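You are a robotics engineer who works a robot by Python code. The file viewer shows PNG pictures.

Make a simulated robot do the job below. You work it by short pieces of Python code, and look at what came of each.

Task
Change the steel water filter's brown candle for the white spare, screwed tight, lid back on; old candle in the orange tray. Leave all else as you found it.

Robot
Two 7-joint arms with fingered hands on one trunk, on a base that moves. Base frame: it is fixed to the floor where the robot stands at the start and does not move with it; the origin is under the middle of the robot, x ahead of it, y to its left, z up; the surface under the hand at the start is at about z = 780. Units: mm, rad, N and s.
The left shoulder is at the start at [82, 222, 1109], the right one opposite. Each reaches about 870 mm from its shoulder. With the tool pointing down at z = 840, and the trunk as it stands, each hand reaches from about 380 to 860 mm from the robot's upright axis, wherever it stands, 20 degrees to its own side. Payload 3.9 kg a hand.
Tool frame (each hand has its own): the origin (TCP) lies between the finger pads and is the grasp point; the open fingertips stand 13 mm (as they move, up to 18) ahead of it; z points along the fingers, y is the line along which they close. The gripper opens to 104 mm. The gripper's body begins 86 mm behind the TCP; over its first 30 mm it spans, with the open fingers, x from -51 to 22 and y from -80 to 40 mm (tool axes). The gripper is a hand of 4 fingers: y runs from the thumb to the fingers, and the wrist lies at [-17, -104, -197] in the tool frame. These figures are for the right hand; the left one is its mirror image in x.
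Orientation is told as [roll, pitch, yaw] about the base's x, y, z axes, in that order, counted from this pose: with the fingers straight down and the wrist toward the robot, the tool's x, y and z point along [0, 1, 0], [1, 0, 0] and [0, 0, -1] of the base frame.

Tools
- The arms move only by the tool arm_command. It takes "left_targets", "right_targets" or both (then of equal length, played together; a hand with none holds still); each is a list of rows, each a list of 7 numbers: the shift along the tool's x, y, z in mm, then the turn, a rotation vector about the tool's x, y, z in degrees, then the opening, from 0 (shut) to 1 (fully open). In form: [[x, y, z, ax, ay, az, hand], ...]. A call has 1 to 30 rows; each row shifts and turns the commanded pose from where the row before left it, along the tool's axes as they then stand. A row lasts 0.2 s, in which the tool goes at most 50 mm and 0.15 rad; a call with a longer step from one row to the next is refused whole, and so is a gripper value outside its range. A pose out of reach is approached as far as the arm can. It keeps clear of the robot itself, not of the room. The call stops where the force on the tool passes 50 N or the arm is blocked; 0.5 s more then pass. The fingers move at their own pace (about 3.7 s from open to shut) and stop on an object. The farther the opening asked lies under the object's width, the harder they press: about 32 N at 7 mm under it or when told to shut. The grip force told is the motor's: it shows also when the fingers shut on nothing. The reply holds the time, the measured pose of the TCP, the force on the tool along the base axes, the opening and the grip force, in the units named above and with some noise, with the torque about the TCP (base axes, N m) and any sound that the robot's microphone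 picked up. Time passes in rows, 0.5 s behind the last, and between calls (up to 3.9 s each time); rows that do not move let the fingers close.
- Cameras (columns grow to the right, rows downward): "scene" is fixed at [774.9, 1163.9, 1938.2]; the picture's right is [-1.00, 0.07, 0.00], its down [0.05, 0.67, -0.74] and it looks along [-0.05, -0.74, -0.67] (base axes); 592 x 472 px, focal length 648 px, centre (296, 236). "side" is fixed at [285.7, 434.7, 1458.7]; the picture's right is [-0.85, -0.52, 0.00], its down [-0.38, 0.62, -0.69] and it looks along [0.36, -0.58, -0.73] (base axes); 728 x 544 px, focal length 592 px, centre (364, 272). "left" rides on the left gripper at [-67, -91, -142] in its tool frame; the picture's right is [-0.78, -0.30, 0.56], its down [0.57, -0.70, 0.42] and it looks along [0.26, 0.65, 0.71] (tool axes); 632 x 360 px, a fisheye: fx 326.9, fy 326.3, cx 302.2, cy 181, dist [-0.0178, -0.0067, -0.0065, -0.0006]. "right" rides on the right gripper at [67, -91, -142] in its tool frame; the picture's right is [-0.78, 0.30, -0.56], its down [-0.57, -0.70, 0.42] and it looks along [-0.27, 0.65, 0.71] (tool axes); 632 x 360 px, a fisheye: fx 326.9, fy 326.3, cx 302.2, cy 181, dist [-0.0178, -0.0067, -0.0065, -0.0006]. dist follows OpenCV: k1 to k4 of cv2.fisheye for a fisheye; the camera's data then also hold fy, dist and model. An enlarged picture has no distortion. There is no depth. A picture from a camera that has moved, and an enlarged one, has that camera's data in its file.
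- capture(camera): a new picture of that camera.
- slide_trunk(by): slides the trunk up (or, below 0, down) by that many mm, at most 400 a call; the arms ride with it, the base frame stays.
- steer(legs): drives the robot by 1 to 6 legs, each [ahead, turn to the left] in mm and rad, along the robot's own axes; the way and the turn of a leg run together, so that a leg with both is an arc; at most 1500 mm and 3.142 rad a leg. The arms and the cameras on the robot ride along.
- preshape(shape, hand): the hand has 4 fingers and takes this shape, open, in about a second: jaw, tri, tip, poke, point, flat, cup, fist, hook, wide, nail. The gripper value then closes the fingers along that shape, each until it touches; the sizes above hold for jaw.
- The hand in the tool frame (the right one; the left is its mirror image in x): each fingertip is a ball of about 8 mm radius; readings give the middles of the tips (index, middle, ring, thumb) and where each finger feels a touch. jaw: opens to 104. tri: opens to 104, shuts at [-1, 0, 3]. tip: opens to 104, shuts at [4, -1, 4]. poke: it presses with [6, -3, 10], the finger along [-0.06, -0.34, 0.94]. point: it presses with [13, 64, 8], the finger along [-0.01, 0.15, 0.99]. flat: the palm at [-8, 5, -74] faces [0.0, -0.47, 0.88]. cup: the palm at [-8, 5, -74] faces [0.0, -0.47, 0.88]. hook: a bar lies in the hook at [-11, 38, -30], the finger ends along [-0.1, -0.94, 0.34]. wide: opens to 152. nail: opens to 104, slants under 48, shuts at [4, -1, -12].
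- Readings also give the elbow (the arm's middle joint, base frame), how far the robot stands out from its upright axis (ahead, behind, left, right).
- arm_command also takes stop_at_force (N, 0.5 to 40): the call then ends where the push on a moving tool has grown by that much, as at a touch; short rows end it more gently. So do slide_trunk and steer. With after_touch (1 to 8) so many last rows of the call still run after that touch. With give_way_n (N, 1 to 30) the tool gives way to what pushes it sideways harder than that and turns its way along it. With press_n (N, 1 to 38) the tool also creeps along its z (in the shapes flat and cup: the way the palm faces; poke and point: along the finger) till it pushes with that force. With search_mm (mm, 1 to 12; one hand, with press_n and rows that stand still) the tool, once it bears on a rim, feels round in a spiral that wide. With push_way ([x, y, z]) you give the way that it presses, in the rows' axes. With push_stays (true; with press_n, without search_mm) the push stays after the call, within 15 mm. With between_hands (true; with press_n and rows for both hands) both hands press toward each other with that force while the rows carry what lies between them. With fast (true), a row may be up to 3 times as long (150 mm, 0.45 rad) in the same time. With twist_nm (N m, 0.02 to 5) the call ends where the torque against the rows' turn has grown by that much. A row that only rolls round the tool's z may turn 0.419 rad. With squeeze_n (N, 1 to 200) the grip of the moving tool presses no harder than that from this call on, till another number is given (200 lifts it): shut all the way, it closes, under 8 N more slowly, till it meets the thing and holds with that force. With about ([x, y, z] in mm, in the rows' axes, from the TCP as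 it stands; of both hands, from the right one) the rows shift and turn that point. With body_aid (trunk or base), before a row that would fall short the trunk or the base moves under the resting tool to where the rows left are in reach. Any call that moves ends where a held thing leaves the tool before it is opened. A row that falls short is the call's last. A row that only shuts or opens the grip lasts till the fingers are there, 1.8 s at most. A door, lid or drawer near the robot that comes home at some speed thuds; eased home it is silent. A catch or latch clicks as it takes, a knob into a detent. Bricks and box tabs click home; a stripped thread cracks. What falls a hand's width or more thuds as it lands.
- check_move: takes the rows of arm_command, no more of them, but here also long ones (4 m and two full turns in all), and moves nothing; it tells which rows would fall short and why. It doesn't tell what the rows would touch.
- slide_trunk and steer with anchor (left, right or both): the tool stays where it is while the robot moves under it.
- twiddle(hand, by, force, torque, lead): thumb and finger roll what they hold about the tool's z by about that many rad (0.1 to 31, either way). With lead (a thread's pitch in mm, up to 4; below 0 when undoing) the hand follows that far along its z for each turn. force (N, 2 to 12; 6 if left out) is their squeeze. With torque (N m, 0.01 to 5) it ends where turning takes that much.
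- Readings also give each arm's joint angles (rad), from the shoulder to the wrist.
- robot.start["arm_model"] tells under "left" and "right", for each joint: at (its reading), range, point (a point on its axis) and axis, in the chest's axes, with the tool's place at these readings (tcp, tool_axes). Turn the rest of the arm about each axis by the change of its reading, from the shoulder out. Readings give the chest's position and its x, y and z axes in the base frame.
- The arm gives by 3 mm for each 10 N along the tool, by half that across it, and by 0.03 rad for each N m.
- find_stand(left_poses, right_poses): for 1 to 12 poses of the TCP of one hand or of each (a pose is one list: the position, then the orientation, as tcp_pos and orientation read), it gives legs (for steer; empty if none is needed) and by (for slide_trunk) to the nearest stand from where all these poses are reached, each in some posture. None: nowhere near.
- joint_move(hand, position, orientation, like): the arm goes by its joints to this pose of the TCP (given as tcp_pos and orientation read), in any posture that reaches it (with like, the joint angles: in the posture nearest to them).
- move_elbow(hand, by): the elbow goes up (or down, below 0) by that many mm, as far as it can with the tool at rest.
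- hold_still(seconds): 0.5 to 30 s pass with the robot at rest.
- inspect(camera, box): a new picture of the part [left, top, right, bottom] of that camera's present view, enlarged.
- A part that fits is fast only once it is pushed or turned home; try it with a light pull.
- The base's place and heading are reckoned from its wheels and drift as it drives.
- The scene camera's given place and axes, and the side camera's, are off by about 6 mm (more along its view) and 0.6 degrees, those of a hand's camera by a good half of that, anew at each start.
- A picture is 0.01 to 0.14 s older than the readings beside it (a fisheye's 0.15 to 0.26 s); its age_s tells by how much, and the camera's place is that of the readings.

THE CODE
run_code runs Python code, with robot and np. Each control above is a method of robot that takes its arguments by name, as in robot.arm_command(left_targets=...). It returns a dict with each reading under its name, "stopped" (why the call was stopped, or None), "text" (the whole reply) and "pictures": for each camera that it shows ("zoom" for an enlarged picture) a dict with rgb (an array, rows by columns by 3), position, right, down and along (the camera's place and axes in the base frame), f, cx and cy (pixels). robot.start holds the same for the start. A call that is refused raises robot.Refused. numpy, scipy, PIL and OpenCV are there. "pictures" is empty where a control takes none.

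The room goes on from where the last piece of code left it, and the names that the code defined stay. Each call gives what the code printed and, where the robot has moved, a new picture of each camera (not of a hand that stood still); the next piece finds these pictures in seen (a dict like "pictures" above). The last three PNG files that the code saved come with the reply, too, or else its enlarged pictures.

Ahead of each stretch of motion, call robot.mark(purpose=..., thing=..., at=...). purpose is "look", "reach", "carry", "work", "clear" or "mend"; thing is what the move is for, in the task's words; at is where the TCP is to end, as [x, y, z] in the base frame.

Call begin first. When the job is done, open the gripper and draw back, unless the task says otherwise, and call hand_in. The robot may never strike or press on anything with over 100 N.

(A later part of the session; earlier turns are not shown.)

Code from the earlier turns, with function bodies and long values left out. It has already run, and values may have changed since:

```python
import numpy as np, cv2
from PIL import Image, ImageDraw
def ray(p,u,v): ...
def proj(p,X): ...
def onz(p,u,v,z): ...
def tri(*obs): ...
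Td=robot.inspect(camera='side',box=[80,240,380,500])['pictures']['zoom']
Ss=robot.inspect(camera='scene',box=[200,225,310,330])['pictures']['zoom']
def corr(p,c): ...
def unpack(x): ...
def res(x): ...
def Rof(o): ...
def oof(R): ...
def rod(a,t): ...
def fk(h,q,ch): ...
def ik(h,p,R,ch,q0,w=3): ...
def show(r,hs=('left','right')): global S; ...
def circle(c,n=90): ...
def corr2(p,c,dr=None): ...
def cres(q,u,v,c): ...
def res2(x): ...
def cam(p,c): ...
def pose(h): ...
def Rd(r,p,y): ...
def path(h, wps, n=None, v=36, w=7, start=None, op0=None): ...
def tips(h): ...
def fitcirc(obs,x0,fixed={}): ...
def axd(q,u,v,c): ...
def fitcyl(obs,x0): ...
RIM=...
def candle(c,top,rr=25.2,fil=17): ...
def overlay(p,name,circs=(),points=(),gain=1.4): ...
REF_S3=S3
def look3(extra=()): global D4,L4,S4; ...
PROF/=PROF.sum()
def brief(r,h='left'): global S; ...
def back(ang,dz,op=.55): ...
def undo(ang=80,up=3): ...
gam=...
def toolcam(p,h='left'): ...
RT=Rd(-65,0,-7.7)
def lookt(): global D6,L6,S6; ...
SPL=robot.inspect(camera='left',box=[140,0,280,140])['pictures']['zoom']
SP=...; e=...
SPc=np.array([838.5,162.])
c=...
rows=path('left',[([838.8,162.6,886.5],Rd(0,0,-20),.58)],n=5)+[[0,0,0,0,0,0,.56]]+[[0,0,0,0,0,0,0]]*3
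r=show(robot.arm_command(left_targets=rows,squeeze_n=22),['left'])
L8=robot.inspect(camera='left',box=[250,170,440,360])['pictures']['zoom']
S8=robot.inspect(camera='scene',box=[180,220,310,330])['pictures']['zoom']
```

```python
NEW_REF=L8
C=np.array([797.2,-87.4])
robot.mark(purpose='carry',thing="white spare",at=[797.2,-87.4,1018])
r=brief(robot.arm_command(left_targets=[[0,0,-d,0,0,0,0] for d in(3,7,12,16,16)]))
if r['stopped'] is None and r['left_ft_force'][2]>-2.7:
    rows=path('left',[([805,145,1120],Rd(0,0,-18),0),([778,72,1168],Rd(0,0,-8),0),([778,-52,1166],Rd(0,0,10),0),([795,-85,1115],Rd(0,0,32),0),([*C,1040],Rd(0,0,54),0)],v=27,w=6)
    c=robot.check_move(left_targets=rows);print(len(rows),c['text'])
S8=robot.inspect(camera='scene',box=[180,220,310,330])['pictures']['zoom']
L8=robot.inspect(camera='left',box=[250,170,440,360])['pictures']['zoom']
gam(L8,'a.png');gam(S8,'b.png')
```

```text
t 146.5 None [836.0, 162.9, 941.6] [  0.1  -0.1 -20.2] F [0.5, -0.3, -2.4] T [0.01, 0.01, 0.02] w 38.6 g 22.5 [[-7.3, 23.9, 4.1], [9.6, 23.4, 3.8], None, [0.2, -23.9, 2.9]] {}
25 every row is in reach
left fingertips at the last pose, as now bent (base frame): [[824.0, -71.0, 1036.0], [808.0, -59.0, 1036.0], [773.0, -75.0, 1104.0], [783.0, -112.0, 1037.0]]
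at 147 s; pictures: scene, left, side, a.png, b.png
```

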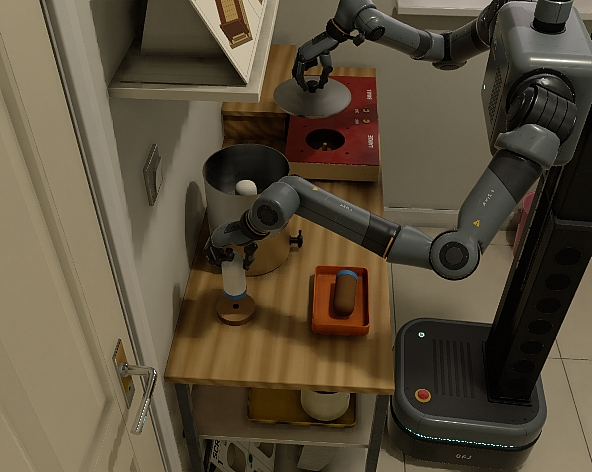

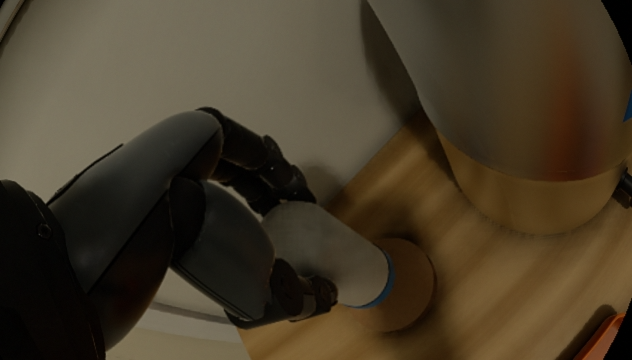

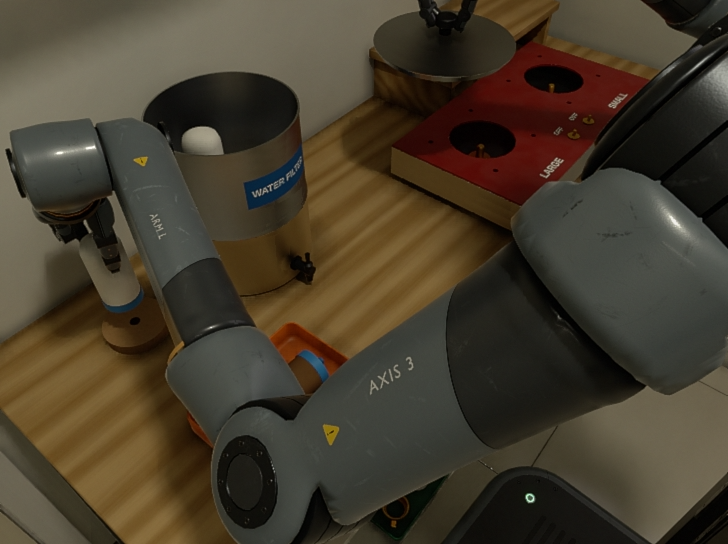

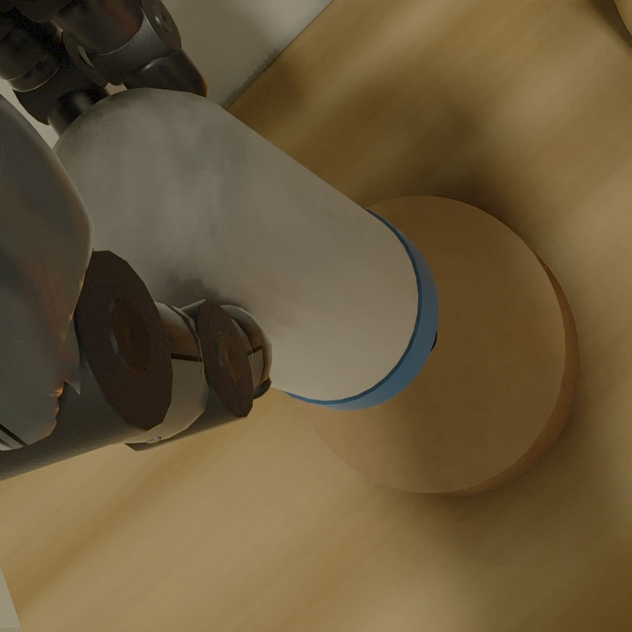

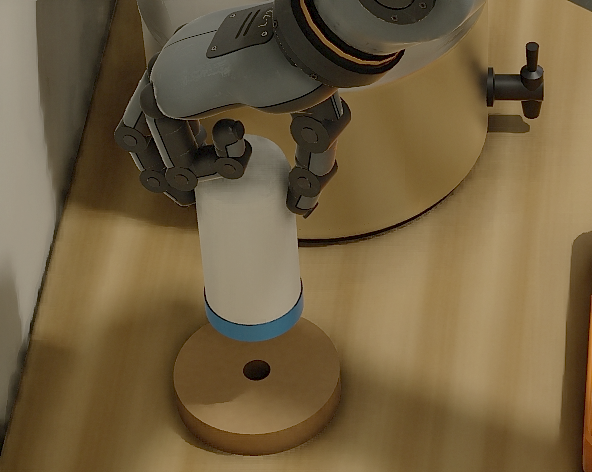

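```python
r=show(robot.arm_command(left_targets=rows),['left']);print(r['left_elbow'],r['chest position'])
def meanpose(h,n=6):
    # readings that come with pictures; nothing moves
    P=[];Rs=[]
    for i in range(n):
        p=robot.capture(camera=h)['pictures'][h]
        P.append(p['position']);Rs.append(np.array([p['right'],p['down'],p['along']]).T)
    return np.array(P),Rs
L9=robot.inspect(camera='left',box=[250,170,440,360])['pictures']['zoom']
S9=robot.inspect(camera='scene',box=[195,130,300,215])['pictures']['zoom']
D9=robot.inspect(camera='side',box=[130,20,330,185])['pictures']['zoom']
z=S['left_tcp_pos'][2]
for p,c,n in((L9,'left','a.png'),(S9,'scene','b.png'),(D9,'side','c.png')): overlay(cam(p,c),n,[RIM,(*C,z-87,26),(*C,z-40,25)],[],1.8)
```

```text
t 151.9 stopped None
left [800.2, -90.4, 1039.9] [ 0.2 -0.2 54.4] F [0.3, 0.3, -0.9] T [-0.02, 0.0, -0.02] w 38.6 g 21.9 q [1.115, 0.187, -0.92, 1.11, 0.394, -1.962, 1.96]
   left_touch [[-7.1, 22.6, 4.3], [8.6, 23.8, 4.1], None, [0.0, -24.9, 3.5]]
   right_touch [[6.4, 15.3, 4.7], [-9.3, 14.0, 3.5], None, [0.4, -15.3, 3.9]]
   left joints allow a turn about the tool's z of [3.142, -0.524]
[522.1, 115.0, 1189.9] [139.7, -14.3, 1299.5]
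at 152 s; pictures: scene, left, side, a.png, b.png, c.png
```

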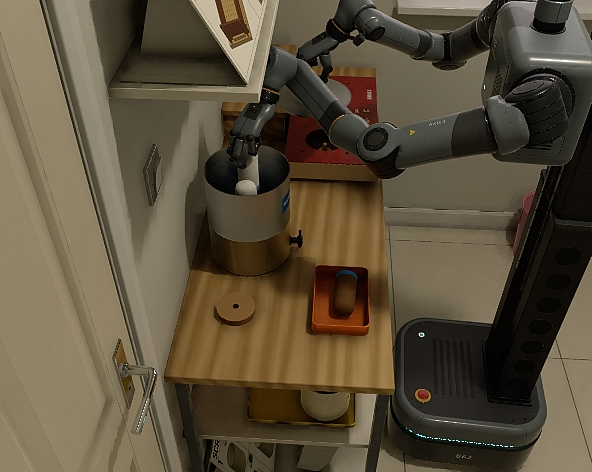

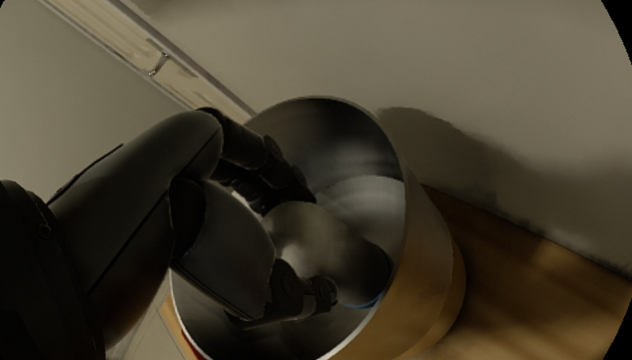

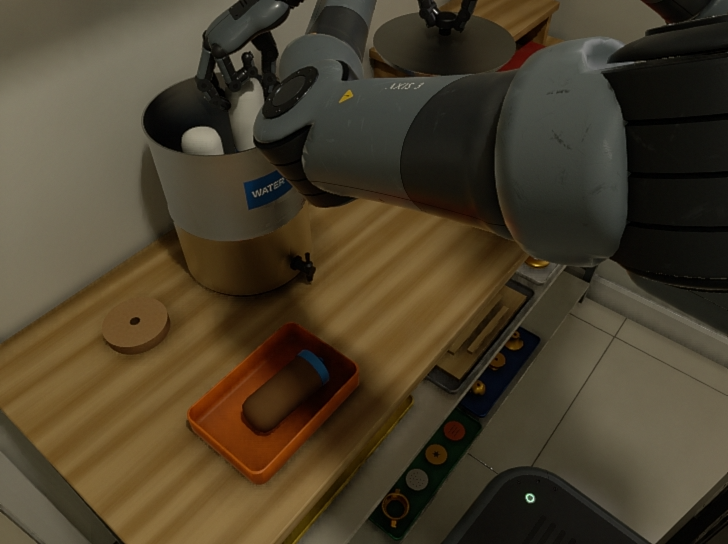

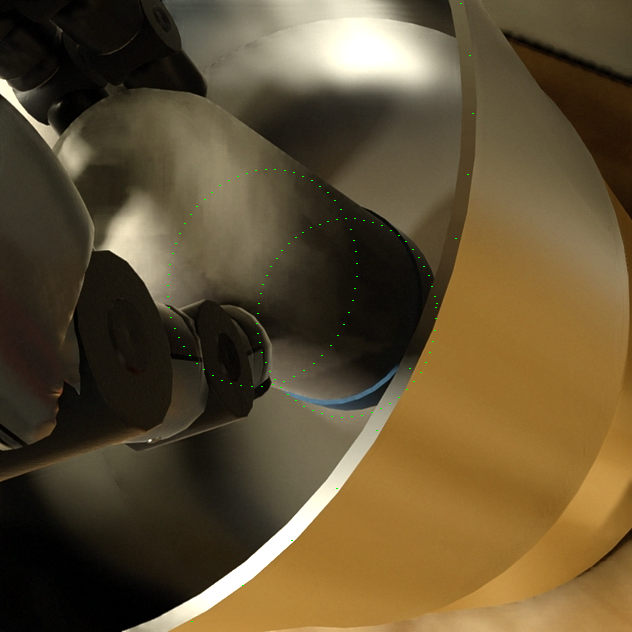

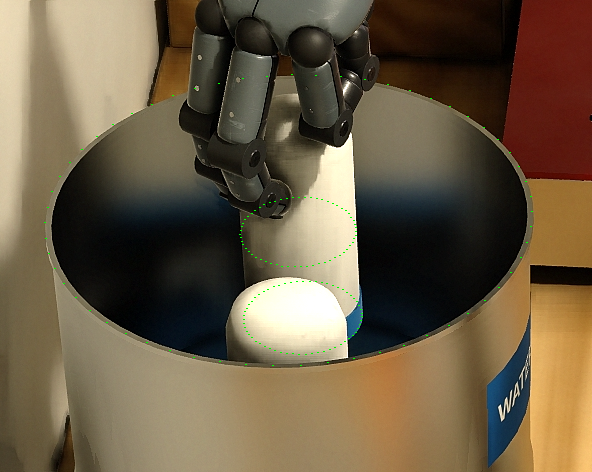

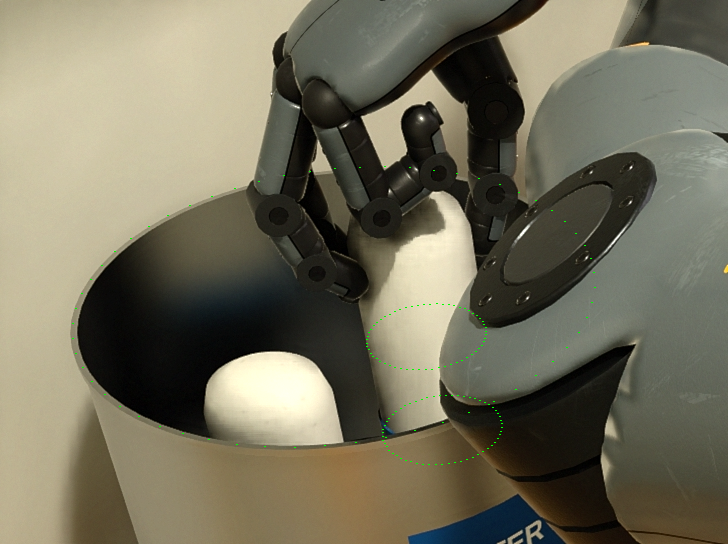

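```python
import glob,os
fs=sorted(glob.glob('*_zoom.png'));
side=[f for f in fs if Image.open(f).size==(728,544)];print(side)
def edge(img,v,u0,u1):
    a=np.asarray(img,float)[v-3:v+4,u0:u1].mean(0);g=np.abs(np.diff(a,axis=0)).sum(1);i=g.argmax();lo=max(i-2,0);w=g[lo:i+3];return round(u0+.5+(np.arange(lo,lo+len(w))*w).sum()/w.sum(),1)
for f in side[4:15]:
    im=Image.open(f).convert('RGB');print(f,[edge(im,v,u-9,u+9) for v,u in((385,376),(400,378),(415,381))],'white',edge(im,420,330,350),'rim',edge(im,335,74,84))
im=D9['rgb'];print('new',[edge(im,v,u-9,u+9) for v,u in((320,363),(385,376),(400,378),(415,381))],'white',edge(im,420,330,350),'rim',edge(im,335,74,84))
for n,im in(('old',REF_S3['rgb']),('new',S9['rgb'])):
    print(n,[edge(im,v,236,254) for v in(230,255,275)],[edge(im,v,350,370) for v in(210,240,275)],'white',edge(im,335,338,354),'rim',edge(im,228,47,58))
```

```text
[]
new [np.float64(361.4), np.float64(374.3), np.float64(381.9), np.float64(379.0)] white 338.7 rim 76.9
old [np.float64(242.5), np.float64(243.6), np.float64(245.3)] [np.float64(357.1), np.float64(358.5), np.float64(359.5)] white 346.6 rim 50.4
new [np.float64(240.6), np.float64(242.5), np.float64(243.7)] [np.float64(355.5), np.float64(356.5), np.float64(358.4)] white 346.5 rim 50.9
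at 152 s; pictures: none, as the robot has not moved
```

```python
print(os.getcwd(),sorted(os.listdir('.')))
qd=cam(D9,'side');qs=cam(S9,'scene');ql=cam(L9,'left')
print('new',fitcyl([(qd,[(361.4,320),(374.3,385),(379.5,415)]),(qs,[(240.6,230),(242.5,255),(243.7,275),(355.5,210),(356.5,240),(358.4,275)])],[797,-87,25]))
print('old',fitcyl([(qd,[(377,385),(385,432)]),(qs,[(242.5,230),(243.6,255),(245.3,275),(357.1,210),(358.5,240),(359.5,275)])],[797,-87,25]))
print('hand cam: rim',fitcirc([(ql,[(468,3),(476,120),(457,260),(412,385),(330,510),(240,597)])],RIM,{2:1041.5,3:101.1}))
print('hand cam: collar',fitcirc([(cam(L9,'left'),[(438,308),(350,410),(414,375),(425,258)])],[797,-87,953,26],{2:953,3:26}))
```

```text
/workdir/runs/start0 ['.link', '.mark', '.new', '.shown', 'a.png', 'b.png', 'c.png', 'd.png', 'now.json', 'pics', 'printed.txt']
new (array([796.7 , -86.58,  24.92]), array([-0.1, -0.1,  0.2,  0. , -0.1,  0. , -0. , -0.1,  0.1]))
old (array([796.04, -87.33,  24.94]), array([-0.2,  0.2, -0.1,  0.1, -0. ,  0. ,  0.1, -0.1]))
hand cam: rim (array([ 799.7 ,  -46.03, 1041.5 ,  101.1 ]), array([ 0.3, -0.4, -0.1,  0.2,  0.1, -0. ,  0. ,  0. ]))
hand cam: collar (array([799.05, -87.08, 953.  ,  26.  ]), array([ 0.1,  0.1, -0.1,  0. ,  0. ,  0. ]))
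at 152 s; pictures: none, as the robot has not moved
```

```python
p,R=pose('left')
rows=[list(R.T@d)+[0,0,0,0] for d in([-.6,-.6,-5],[-.5,-.5,-5],[0,0,-4],[0,0,-3],[0,0,-2],[0,0,-2],[0,0,-2],[0,0,-2],[0,0,-2],[0,0,-2])]
r=brief(robot.arm_command(left_targets=rows,stop_at_force=4))
def look9():
    global L9,S9,D9
    L9=robot.inspect(camera='left',box=[250,170,440,360])['pictures']['zoom']
    S9=robot.inspect(camera='scene',box=[195,130,300,215])['pictures']['zoom']
    D9=robot.inspect(camera='side',box=[130,20,330,185])['pictures']['zoom']
    for p,c,n in((L9,'left','a.png'),(S9,'scene','b.png'),(D9,'side','c.png')): overlay(cam(p,c),n,[RIM]+candle([796,-87.3],1041)[:3],[],1.8)
    im=S9['rgb'];print([edge(im,v,236,254) for v in(230,255,275)],[edge(im,v,350,370) for v in(210,240,275)],'white',edge(im,335,338,354),'rim',edge(im,228,47,58))
look9()
```

```text
t 154.3 stopped in row 10 (left hand): the force on the tool changed by as much as was asked; the commanded pose now lies on the row's line, as far along as the tool got [798.8, -88.7, 1017.5] [ 0.1 -0.2 54.3] F [-0.3, 0.7, -1.3] T [0.03, -0.06, 0.01] w 38.4 g 21.8 [[-6.5, 23.5, 4.1], [8.7, 22.9, 4.0], None, [0.4, -24.6, 2.6]] {'stopped in row 10 (left hand)': "the force on the tool changed by as much as was asked; the commanded pose now lies on the row's line, as far along as the tool got"}
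[np.float64(237.9), np.float64(244.6), np.float64(245.6)] [np.float64(357.4), np.float64(358.7), np.float64(360.5)] white 346.5 rim 50.9
at 154 s; pictures: scene, left, side, a.png, b.png, c.png
```

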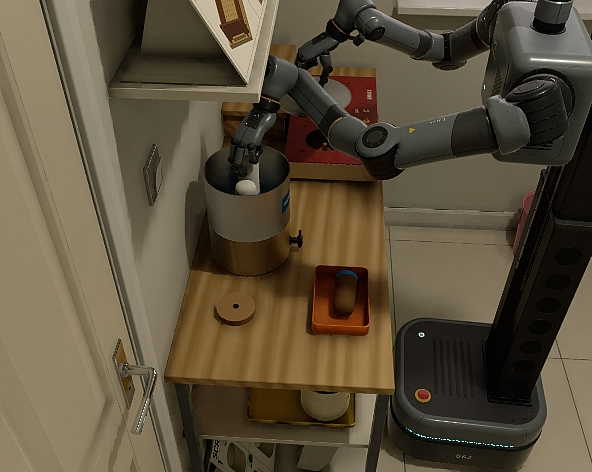

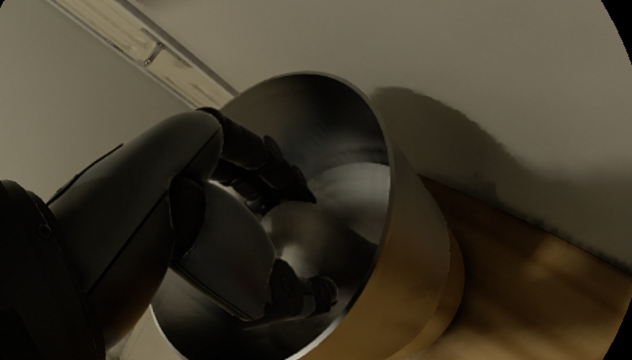

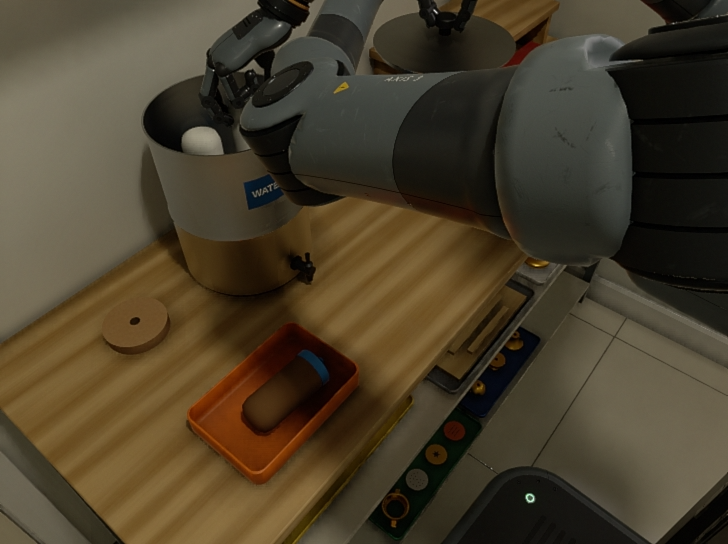

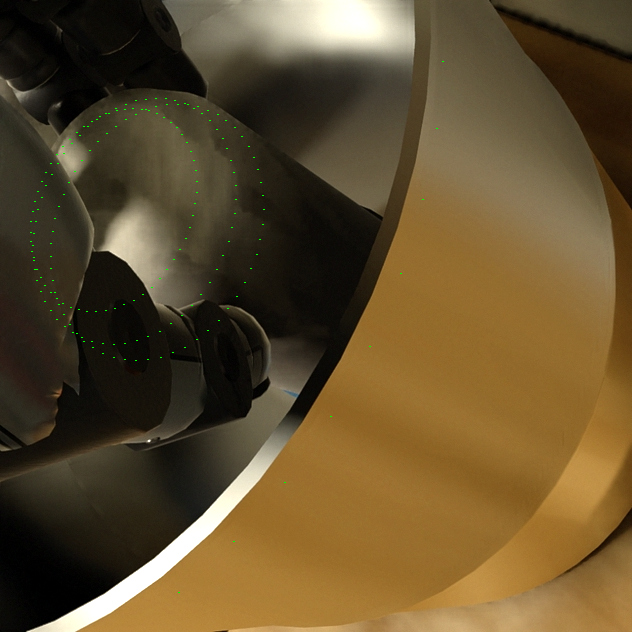

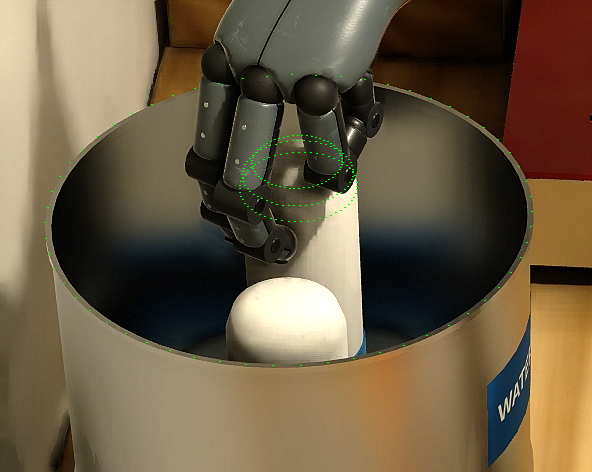

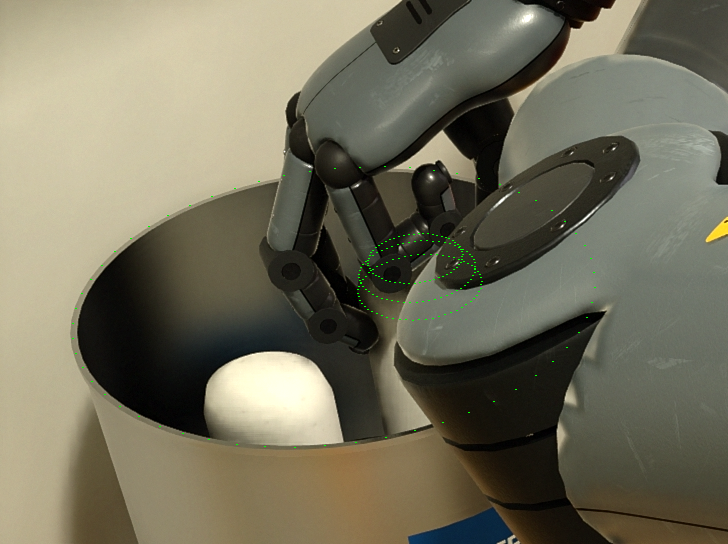

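```python
robot.mark(purpose='work',thing="white spare",at=[797.2,-87.4,1009])
rows=[[0,0,0,0,0,0,0]]*2+[[0,0,0,0,0,a,0] for a in(3,6,8,9,10,10,10,9,7,5,3)]
r=brief(robot.arm_command(left_targets=rows,press_n=4,twist_nm=.4))
look9()
```

```text
t 157.3 None [798.2, -89.2, 1016.6] [  0.3  -0.1 -25.8] F [-2.0, 0.2, 2.5] T [-0.02, -0.02, 0.06] w 38.1 g 22.1 [[-7.6, 21.9, 4.6], [9.0, 22.9, 4.6], None, [0.4, -25.4, 2.6]] {}
[np.float64(242.1), np.float64(244.6), np.float64(245.7)] [np.float64(362.6), np.float64(358.4), np.float64(360.3)] white 346.4 rim 50.9
at 157 s; pictures: scene, left, side, a.png, b.png, c.png
```

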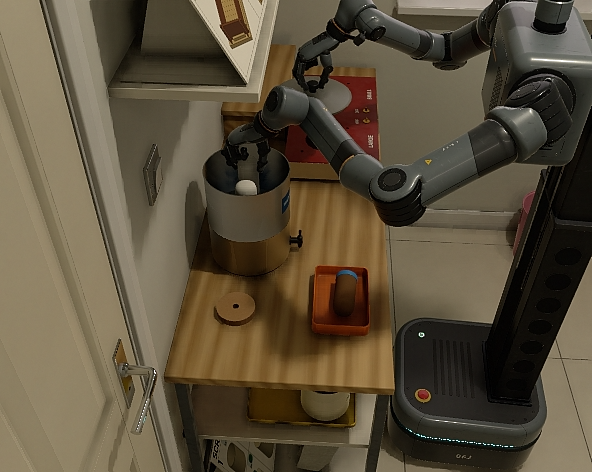

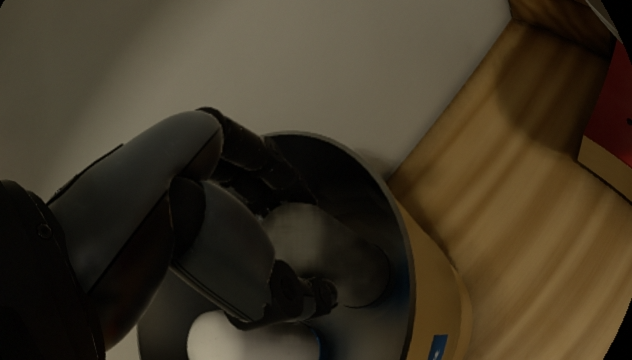

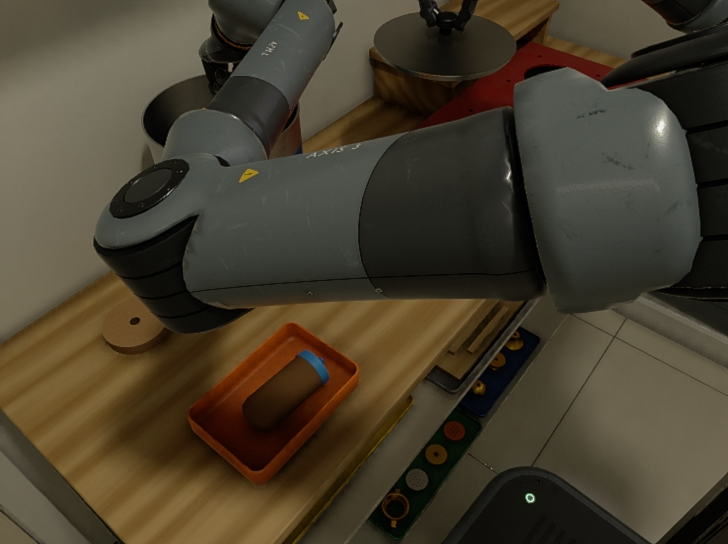

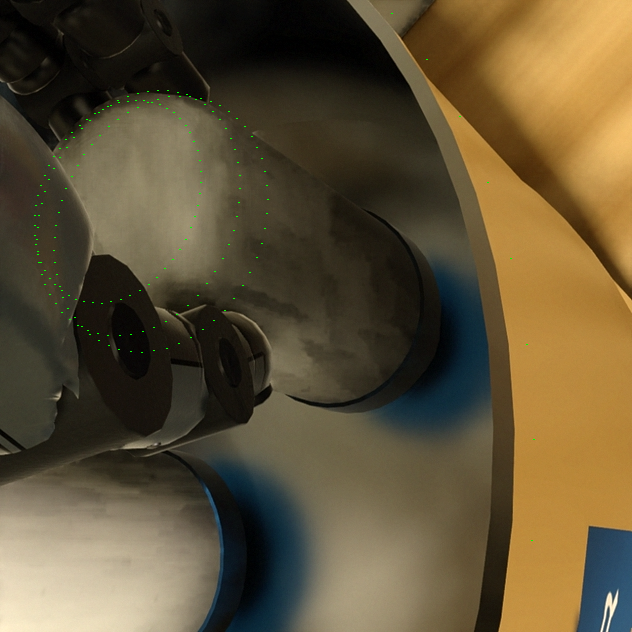

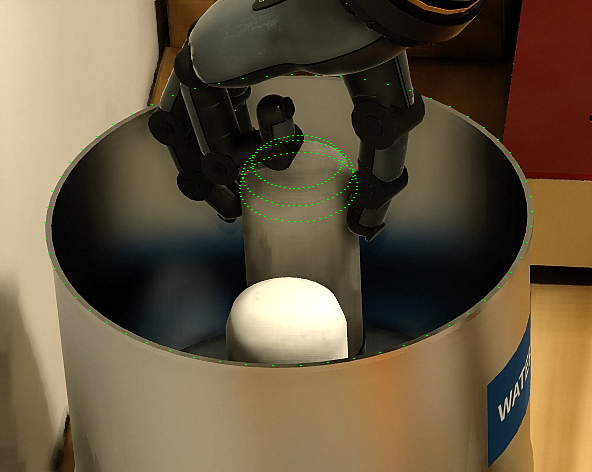

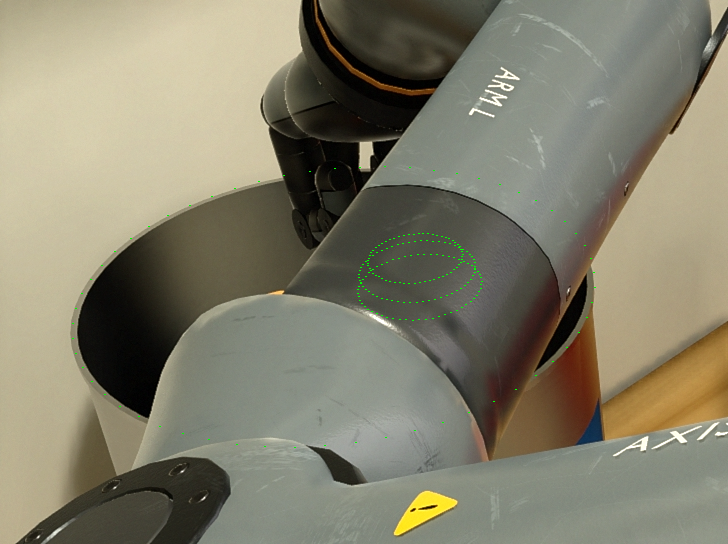

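```python
r=brief(robot.arm_command(left_targets=[[0,0,-2.2,0,0,0,0]]*3))
```

```text
t 158.1 None [797.1, -89.6, 1017.5] [ -0.1   0.1 -25.8] F [-2.9, 0.4, -7.2] T [-0.03, -0.02, 0.03] w 37.7 g 22.1 [[-6.7, 21.7, 4.0], [8.9, 22.7, 4.3], None, [0.3, -24.7, 2.9]] {}
at 158 s; pictures: scene, side
```

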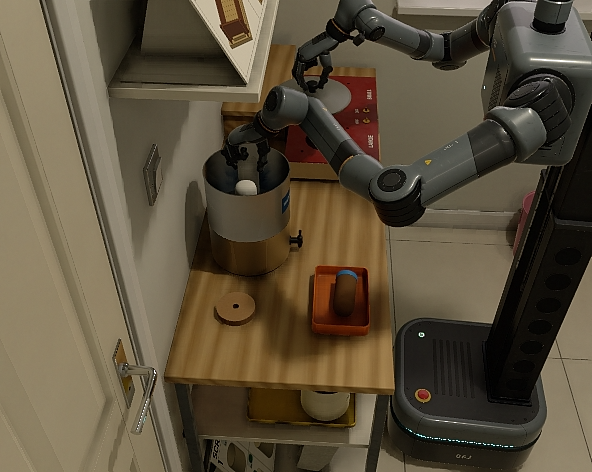

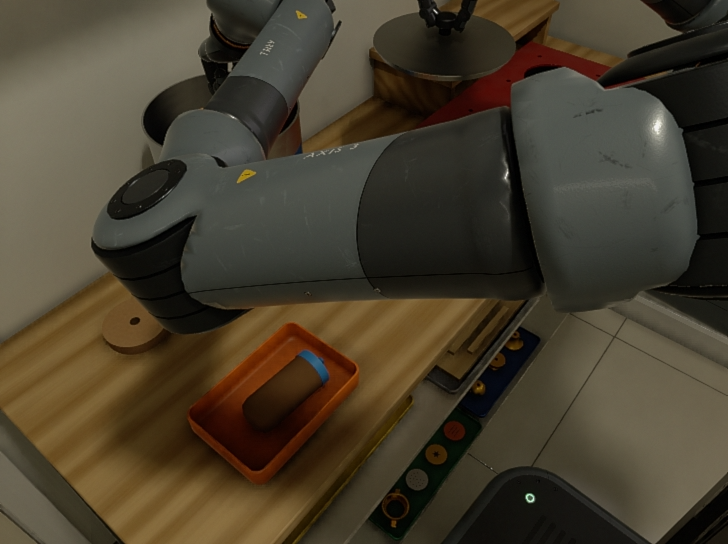

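```python
def fwd(ang,pre=None,op=.55,dz=-.8):
    rows=(pre or [])+[[0,0,0,0,0,0,op]]+[[0,0,dz*f,0,0,-ang*f,op] for f in PROF]+[[0,0,0,0,0,0,op],[0,0,0,0,0,0,0]]
    return brief(robot.arm_command(left_targets=rows))
def doup(ang=80,down=1.45,tw=.3):
    rows=[[0,0,down*f,0,0,ang*f,0] for f in PROF]
    return brief(robot.arm_command(left_targets=rows,twist_nm=tw))
p,R=pose('left');pre=[list(R.T@[-1,1,-4.3])+[0,0,0,0]]
done=80
for i in range(6):
    r=fwd(80,pre,dz=0 if pre else -.8);pre=None
    if r['stopped']:break
    r=doup();done+=80;print(done)
    if r['stopped']:break
look9()
```

```text
t 162.7 None [797.9, -88.6, 1019.0] [ 0.2 -0.1 54. ] F [0.47, 0.85, -0.06] T [0.03, 0.01, 0.04] w 40.0 g 22.3 [[-8.3, 23.8, 3.8], [8.9, 24.3, 4.7], None, [1.8, -24.4, 2.8]] {}
t 164.8 None [797.3, -88.1, 1016.8] [ -0.1  -0.1 -26. ] F [-0.5, 4.5, 1.8] T [0.04, 0.03, 0.04] w 38.8 g 21.9 [[-7.8, 23.2, 3.6], [9.2, 23.7, 3.8], None, [2.0, -25.1, 2.9]] {}
160
t 170.1 None [797.7, -88.0, 1016.0] [ 0.3 -0.3 54. ] F [0.44, 0.58, -0.09] T [-0.01, -0.02, -0.02] w 40.2 g 21.7 [[-7.0, 24.2, 4.0], [9.5, 24.1, 3.8], None, [-0.2, -24.4, 3.2]] {}
t 172.1 None [797.6, -87.6, 1015.5] [  0.2  -0.1 -25.7] F [-1.4, 2.8, 0.3] T [-0.05, 0.01, 0.04] w 38.6 g 22.0 [[-6.7, 24.1, 3.6], [10.0, 22.7, 4.1], None, [0.0, -25.5, 3.0]] {}
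240
t 177.2 None [797.3, -88.2, 1016.5] [ 0.3 -0.1 54.5] F [0.27, 0.93, -0.01] T [0.06, -0.05, 0.02] w 39.2 g 21.9 [[-8.0, 24.2, 3.8], [8.8, 24.5, 3.7], None, [0.9, -24.2, 3.7]] {}
t 179.2 None [797.8, -87.5, 1015.6] [  0.1  -0.3 -26.2] F [-1.1, 4.0, 2.1] T [0.05, 0.05, 0.0] w 38.3 g 22.2 [[-8.0, 23.8, 2.9], [9.2, 22.8, 4.4], None, [0.9, -25.2, 3.3]] {}
320
t 184.2 None [796.8, -90.9, 1014.1] [ 0.3 -0.1 54.1] F [0.68, 0.39, -0.09] T [0.06, 0.03, 0.0] w 41.5 g 21.6 [[-6.7, 23.7, 4.2], [10.3, 25.7, 4.1], None, [-0.2, -24.4, 2.8]] {}
t 186.2 None [797.4, -88.4, 1013.6] [  0.2   0.2 -26.1] F [-3.3, 1.1, -0.5] T [-0.03, 0.05, 0.07] w 39.3 g 22.0 [[-6.9, 23.5, 3.8], [10.9, 23.8, 3.7], None, [-0.1, -23.9, 3.1]] {}
400
t 190.8 None [798.8, -88.7, 1014.8] [ 0.1 -0.1 54.3] F [0.82, 0.75, 0.15] T [0.04, -0.05, 0.01] w 40.5 g 22.1 [[-7.1, 22.8, 3.2], [9.0, 25.6, 3.7], None, [0.8, -23.5, 3.9]] {}
t 192.8 None [797.7, -89.1, 1014.3] [  0.1  -0.1 -26. ] F [-1.7, 1.7, 0.4] T [0.01, 0.04, 0.04] w 38.9 g 21.7 [[-7.5, 22.9, 3.8], [8.3, 24.2, 3.8], None, [0.8, -23.4, 3.6]] {}
480
t 197.4 None [798.2, -90.0, 1013.6] [ 0.2  0.1 54.5] F [0.36, 0.66, 0.03] T [0.02, -0.01, 0.02] w 40.6 g 22.4 [[-8.2, 24.4, 4.2], [9.2, 24.5, 3.0], None, [-0.9, -24.9, 2.6]] {}
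t 199.3 None [798.1, -89.0, 1014.6] [  0.4  -0.1 -25.8] F [-1.3, 3.9, -0.3] T [-0.01, 0.02, 0.03] w 39.4 g 21.6 [[-6.4, 23.3, 4.1], [10.4, 22.9, 4.1], None, [-0.3, -25.1, 2.6]] {}
560
[np.float64(242.5), np.float64(244.5), np.float64(245.6)] [np.float64(351.7), np.float64(358.6), np.float64(360.3)] white 346.4 rim 50.9
at 199 s; pictures: scene, left, side, a.png, b.png, c.png
```

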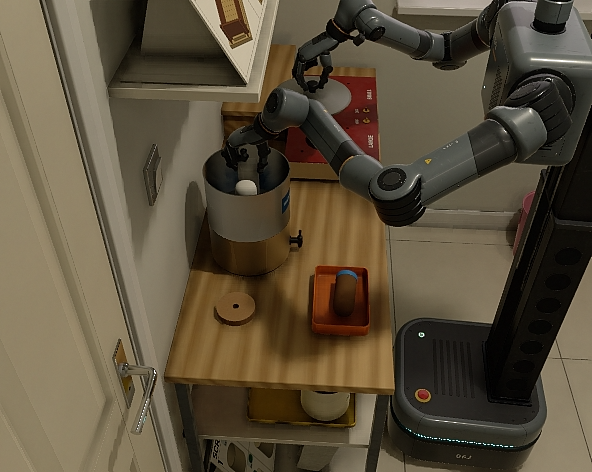

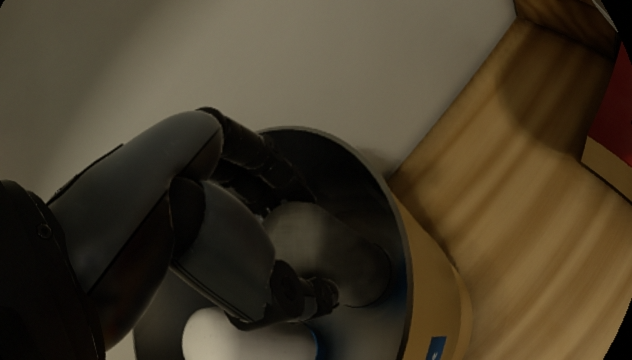

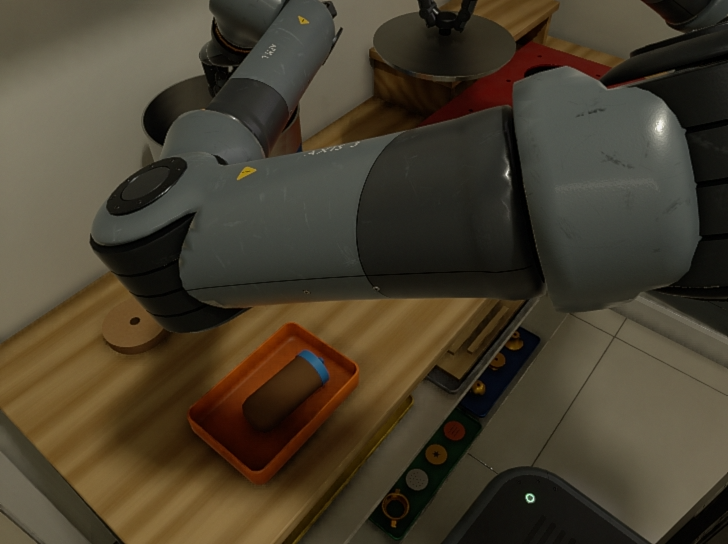

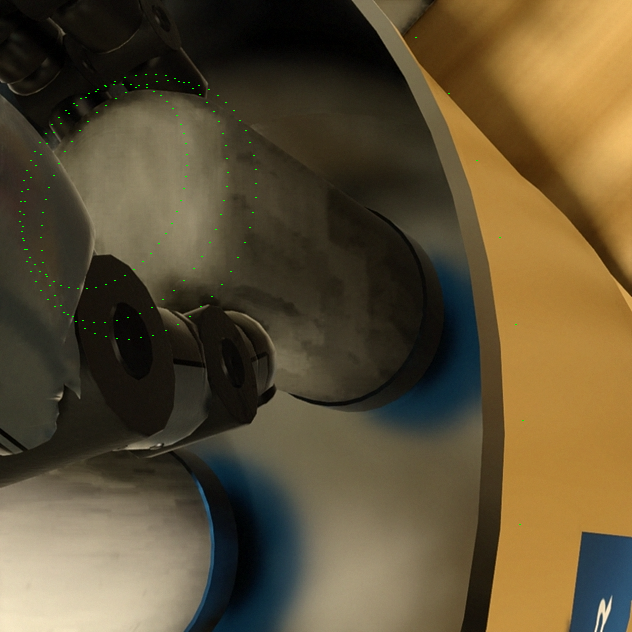

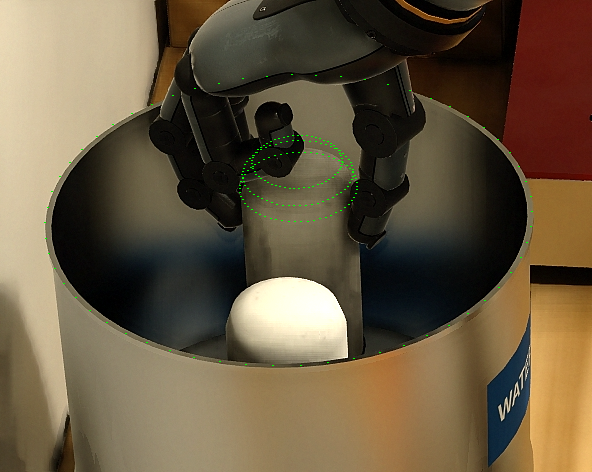

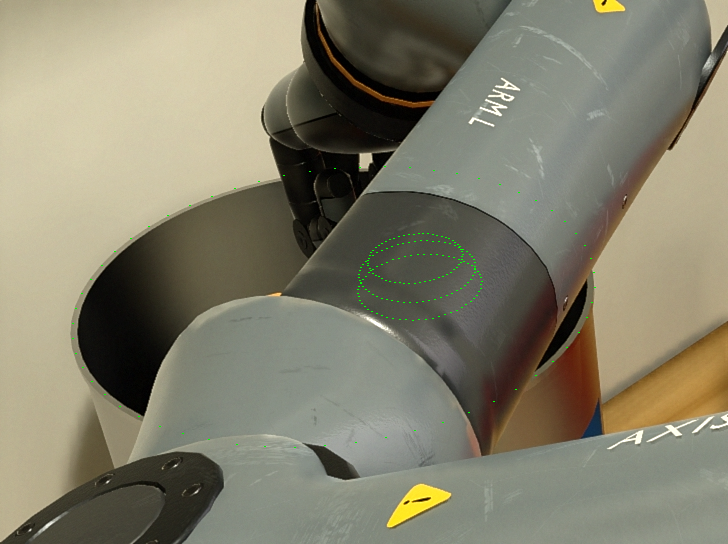

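```python
p,R=pose('left');pre=[list(R.T@[-.4,.9,0])+[0,0,0,0]]
for i in range(5):
    r=fwd(80,pre);pre=None
    if r['stopped']:break
    r=doup();done+=80;print(done)
    if r['stopped']:break
look9()
```

```text
t 204.0 None [797.6, -87.4, 1013.0] [ 0.1 -0.1 54.1] F [0.29, 0.0, 0.17] T [0.05, 0.01, -0.02] w 39.4 g 21.9 [[-8.1, 22.4, 3.3], [9.1, 24.1, 4.1], None, [0.1, -24.0, 3.6]] {}
t 206.1 None [796.9, -87.9, 1012.9] [  0.1  -0.2 -25.7] F [-0.5, 1.0, 2.8] T [0.04, 0.01, 0.02] w 38.6 g 21.2 [[-8.4, 24.0, 4.0], [9.1, 24.1, 4.6], None, [0.1, -23.9, 2.3]] {}
640
t 210.7 None [795.7, -89.7, 1011.2] [-0.1 -0.3 54.4] F [0.67, 0.83, -0.2] T [0.02, 0.0, 0.02] w 40.9 g 22.1 [[-8.4, 24.4, 4.1], [9.9, 25.5, 3.6], None, [0.4, -22.2, 3.0]] {}
t 212.9 None [796.5, -88.0, 1011.4] [  0.    0.  -25.8] F [-2.4, 2.3, -0.5] T [0.03, 0.05, -0.01] w 39.9 g 21.9 [[-7.8, 23.6, 4.2], [10.4, 24.3, 4.4], None, [1.0, -23.7, 2.6]] {}
720
t 217.4 None [795.0, -89.8, 1012.8] [ 0.3 -0.1 54. ] F [0.53, 0.24, 0.01] T [0.04, 0.01, -0.04] w 38.8 g 21.6 [[-7.3, 24.4, 3.7], [9.1, 24.3, 4.2], None, [-0.6, -23.0, 3.1]] {}
t 219.4 None [797.2, -88.1, 1012.3] [  0.2  -0.1 -25.8] F [-3.2, 2.1, 2.9] T [0.04, 0.06, -0.02] w 38.0 g 21.9 [[-7.6, 23.5, 4.0], [8.4, 23.2, 4.1], None, [-0.2, -23.9, 3.1]] {}
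800
t 224.3 None [798.2, -87.9, 1010.0] [ 0.2 -0.1 54. ] F [0.76, 0.37, 0.02] T [0.04, -0.01, -0.02] w 40.0 g 22.1 [[-7.7, 23.8, 3.7], [10.0, 24.0, 4.9], None, [1.2, -23.9, 2.4]] {}
t 226.3 None [797.5, -88.6, 1009.9] [  0.1  -0.1 -25.9] F [-2.0, 1.9, 0.2] T [0.01, -0.04, 0.05] w 38.6 g 22.1 [[-8.3, 23.4, 3.7], [9.7, 23.2, 3.3], None, [1.7, -24.4, 3.0]] {}
880
t 230.8 None [798.0, -89.1, 1010.3] [ 0.1  0.  54.4] F [0.24, 0.67, 0.13] T [0.07, -0.05, 0.03] w 39.2 g 21.6 [[-6.5, 24.0, 4.4], [10.6, 23.2, 3.8], None, [-0.2, -24.1, 2.7]] {}
t 232.8 None [797.2, -88.5, 1009.3] [  0.3  -0.2 -26.1] F [-2.8, 0.0, 0.4] T [0.02, 0.08, 0.03] w 38.9 g 22.5 [[-7.3, 23.6, 4.0], [10.5, 23.0, 3.9], None, [-0.2, -24.5, 3.2]] {}
960
[np.float64(247.7), np.float64(244.4), np.float64(245.6)] [np.float64(351.1), np.float64(358.0), np.float64(360.0)] white 346.4 rim 50.8
at 233 s; pictures: scene, left, side, a.png, b.png, c.png
```

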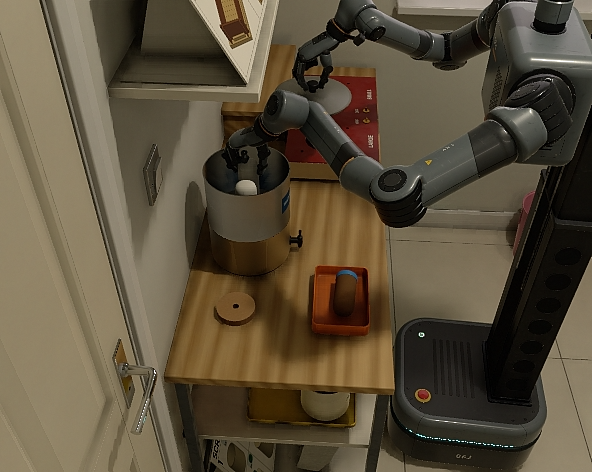

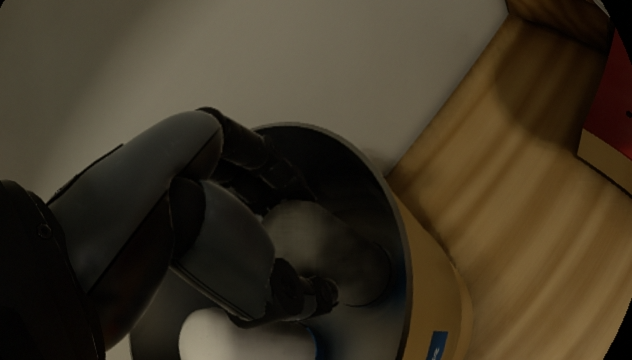

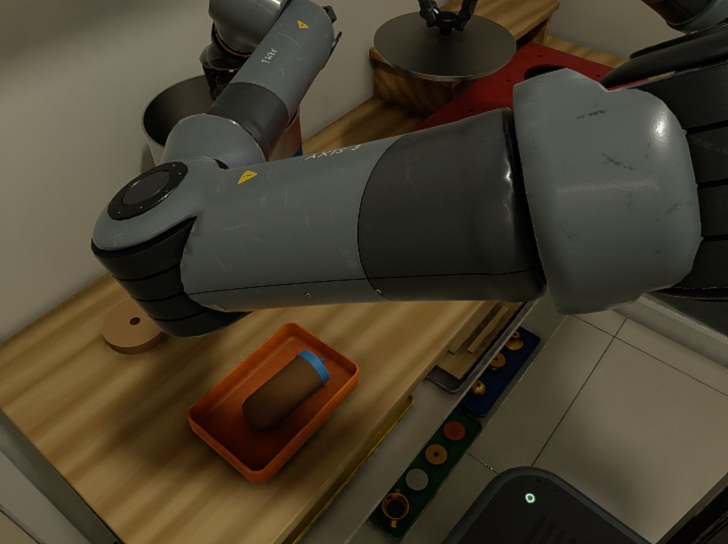

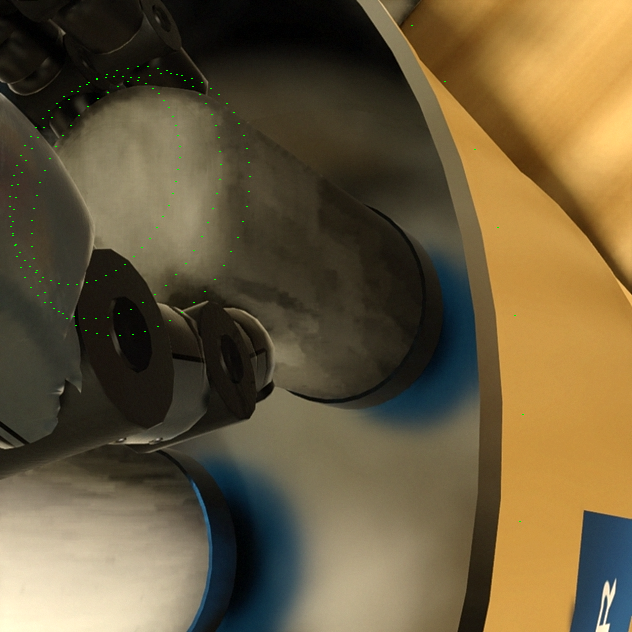

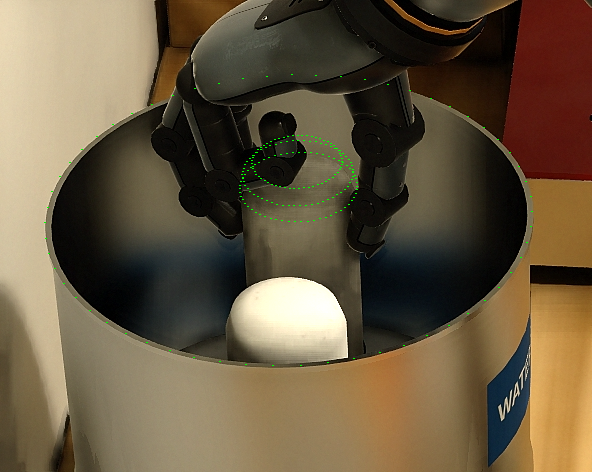

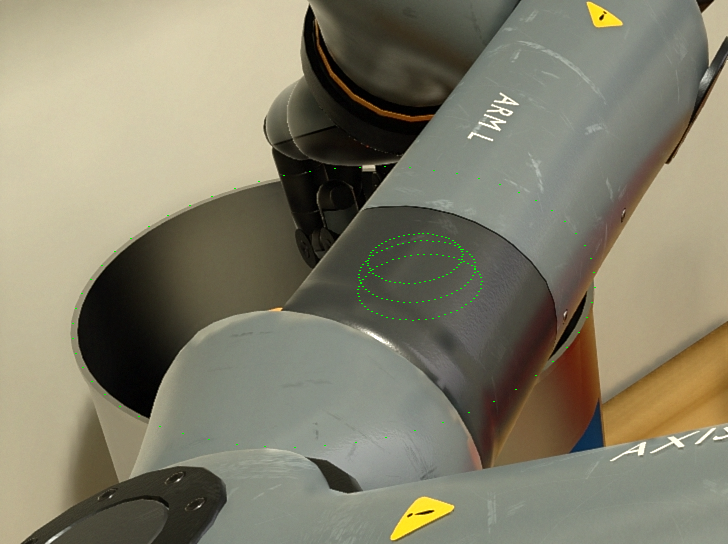

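```python
for i in range(3):
    r=fwd(80)
    if r['stopped']:break
    rows=[[0,0,1.45*a/80,0,0,a,0] for a in [3,5]+[6]*11+[4,2]]
    r=brief(robot.arm_command(left_targets=rows,twist_nm=.25));done+=54-np.degrees(r['left_orientation'][2]);print(done)
    if r['stopped'] or r['left_torque'][2]>.2:break
look9()
```

```text
t 237.4 None [797.2, -88.2, 1009.1] [ 0.1 -0.3 54.2] F [0.62, 0.56, 0.04] T [0.03, -0.04, -0.01] w 40.1 g 21.7 [[-7.5, 24.5, 3.8], [9.5, 23.8, 3.8], None, [1.7, -23.9, 3.1]] {}
t 240.7 None [798.5, -88.0, 1009.0] [  0.2  -0.3 -25.6] F [1.5, 4.8, 0.4] T [0.02, -0.03, 0.04] w 37.0 g 21.8 [[-8.3, 22.5, 3.6], [8.9, 22.1, 4.3], None, [1.8, -24.6, 2.8]] {}
1039.611213442348
t 245.6 None [798.1, -89.2, 1008.1] [-0.2 -0.1 53.9] F [0.74, 0.24, 0.27] T [0.02, 0.02, -0.07] w 40.4 g 21.7 [[-7.2, 25.0, 3.8], [10.5, 24.1, 3.7], None, [-0.7, -23.6, 3.3]] {}
t 248.2 stopped in row 9 (left hand): the torque grew by the amount asked; the commanded pose is now the measured one [796.5, -88.3, 1008.4] [ 0.1 -0.1 12.3] F [-0.8, 0.6, 0.4] T [0.01, 0.0, 0.24] w 39.3 g 21.9 [[-7.5, 24.3, 3.6], [9.9, 22.9, 4.1], None, [-2.2, -24.3, 3.1]] {'stopped in row 9 (left hand)': 'the torque grew by the amount asked; the commanded pose is now the measured one'}
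1081.292620847035
[np.float64(250.1), np.float64(242.8), np.float64(245.6)] [np.float64(357.4), np.float64(358.4), np.float64(360.4)] white 346.5 rim 50.8
at 248 s; pictures: scene, left, side, a.png, b.png, c.png
```

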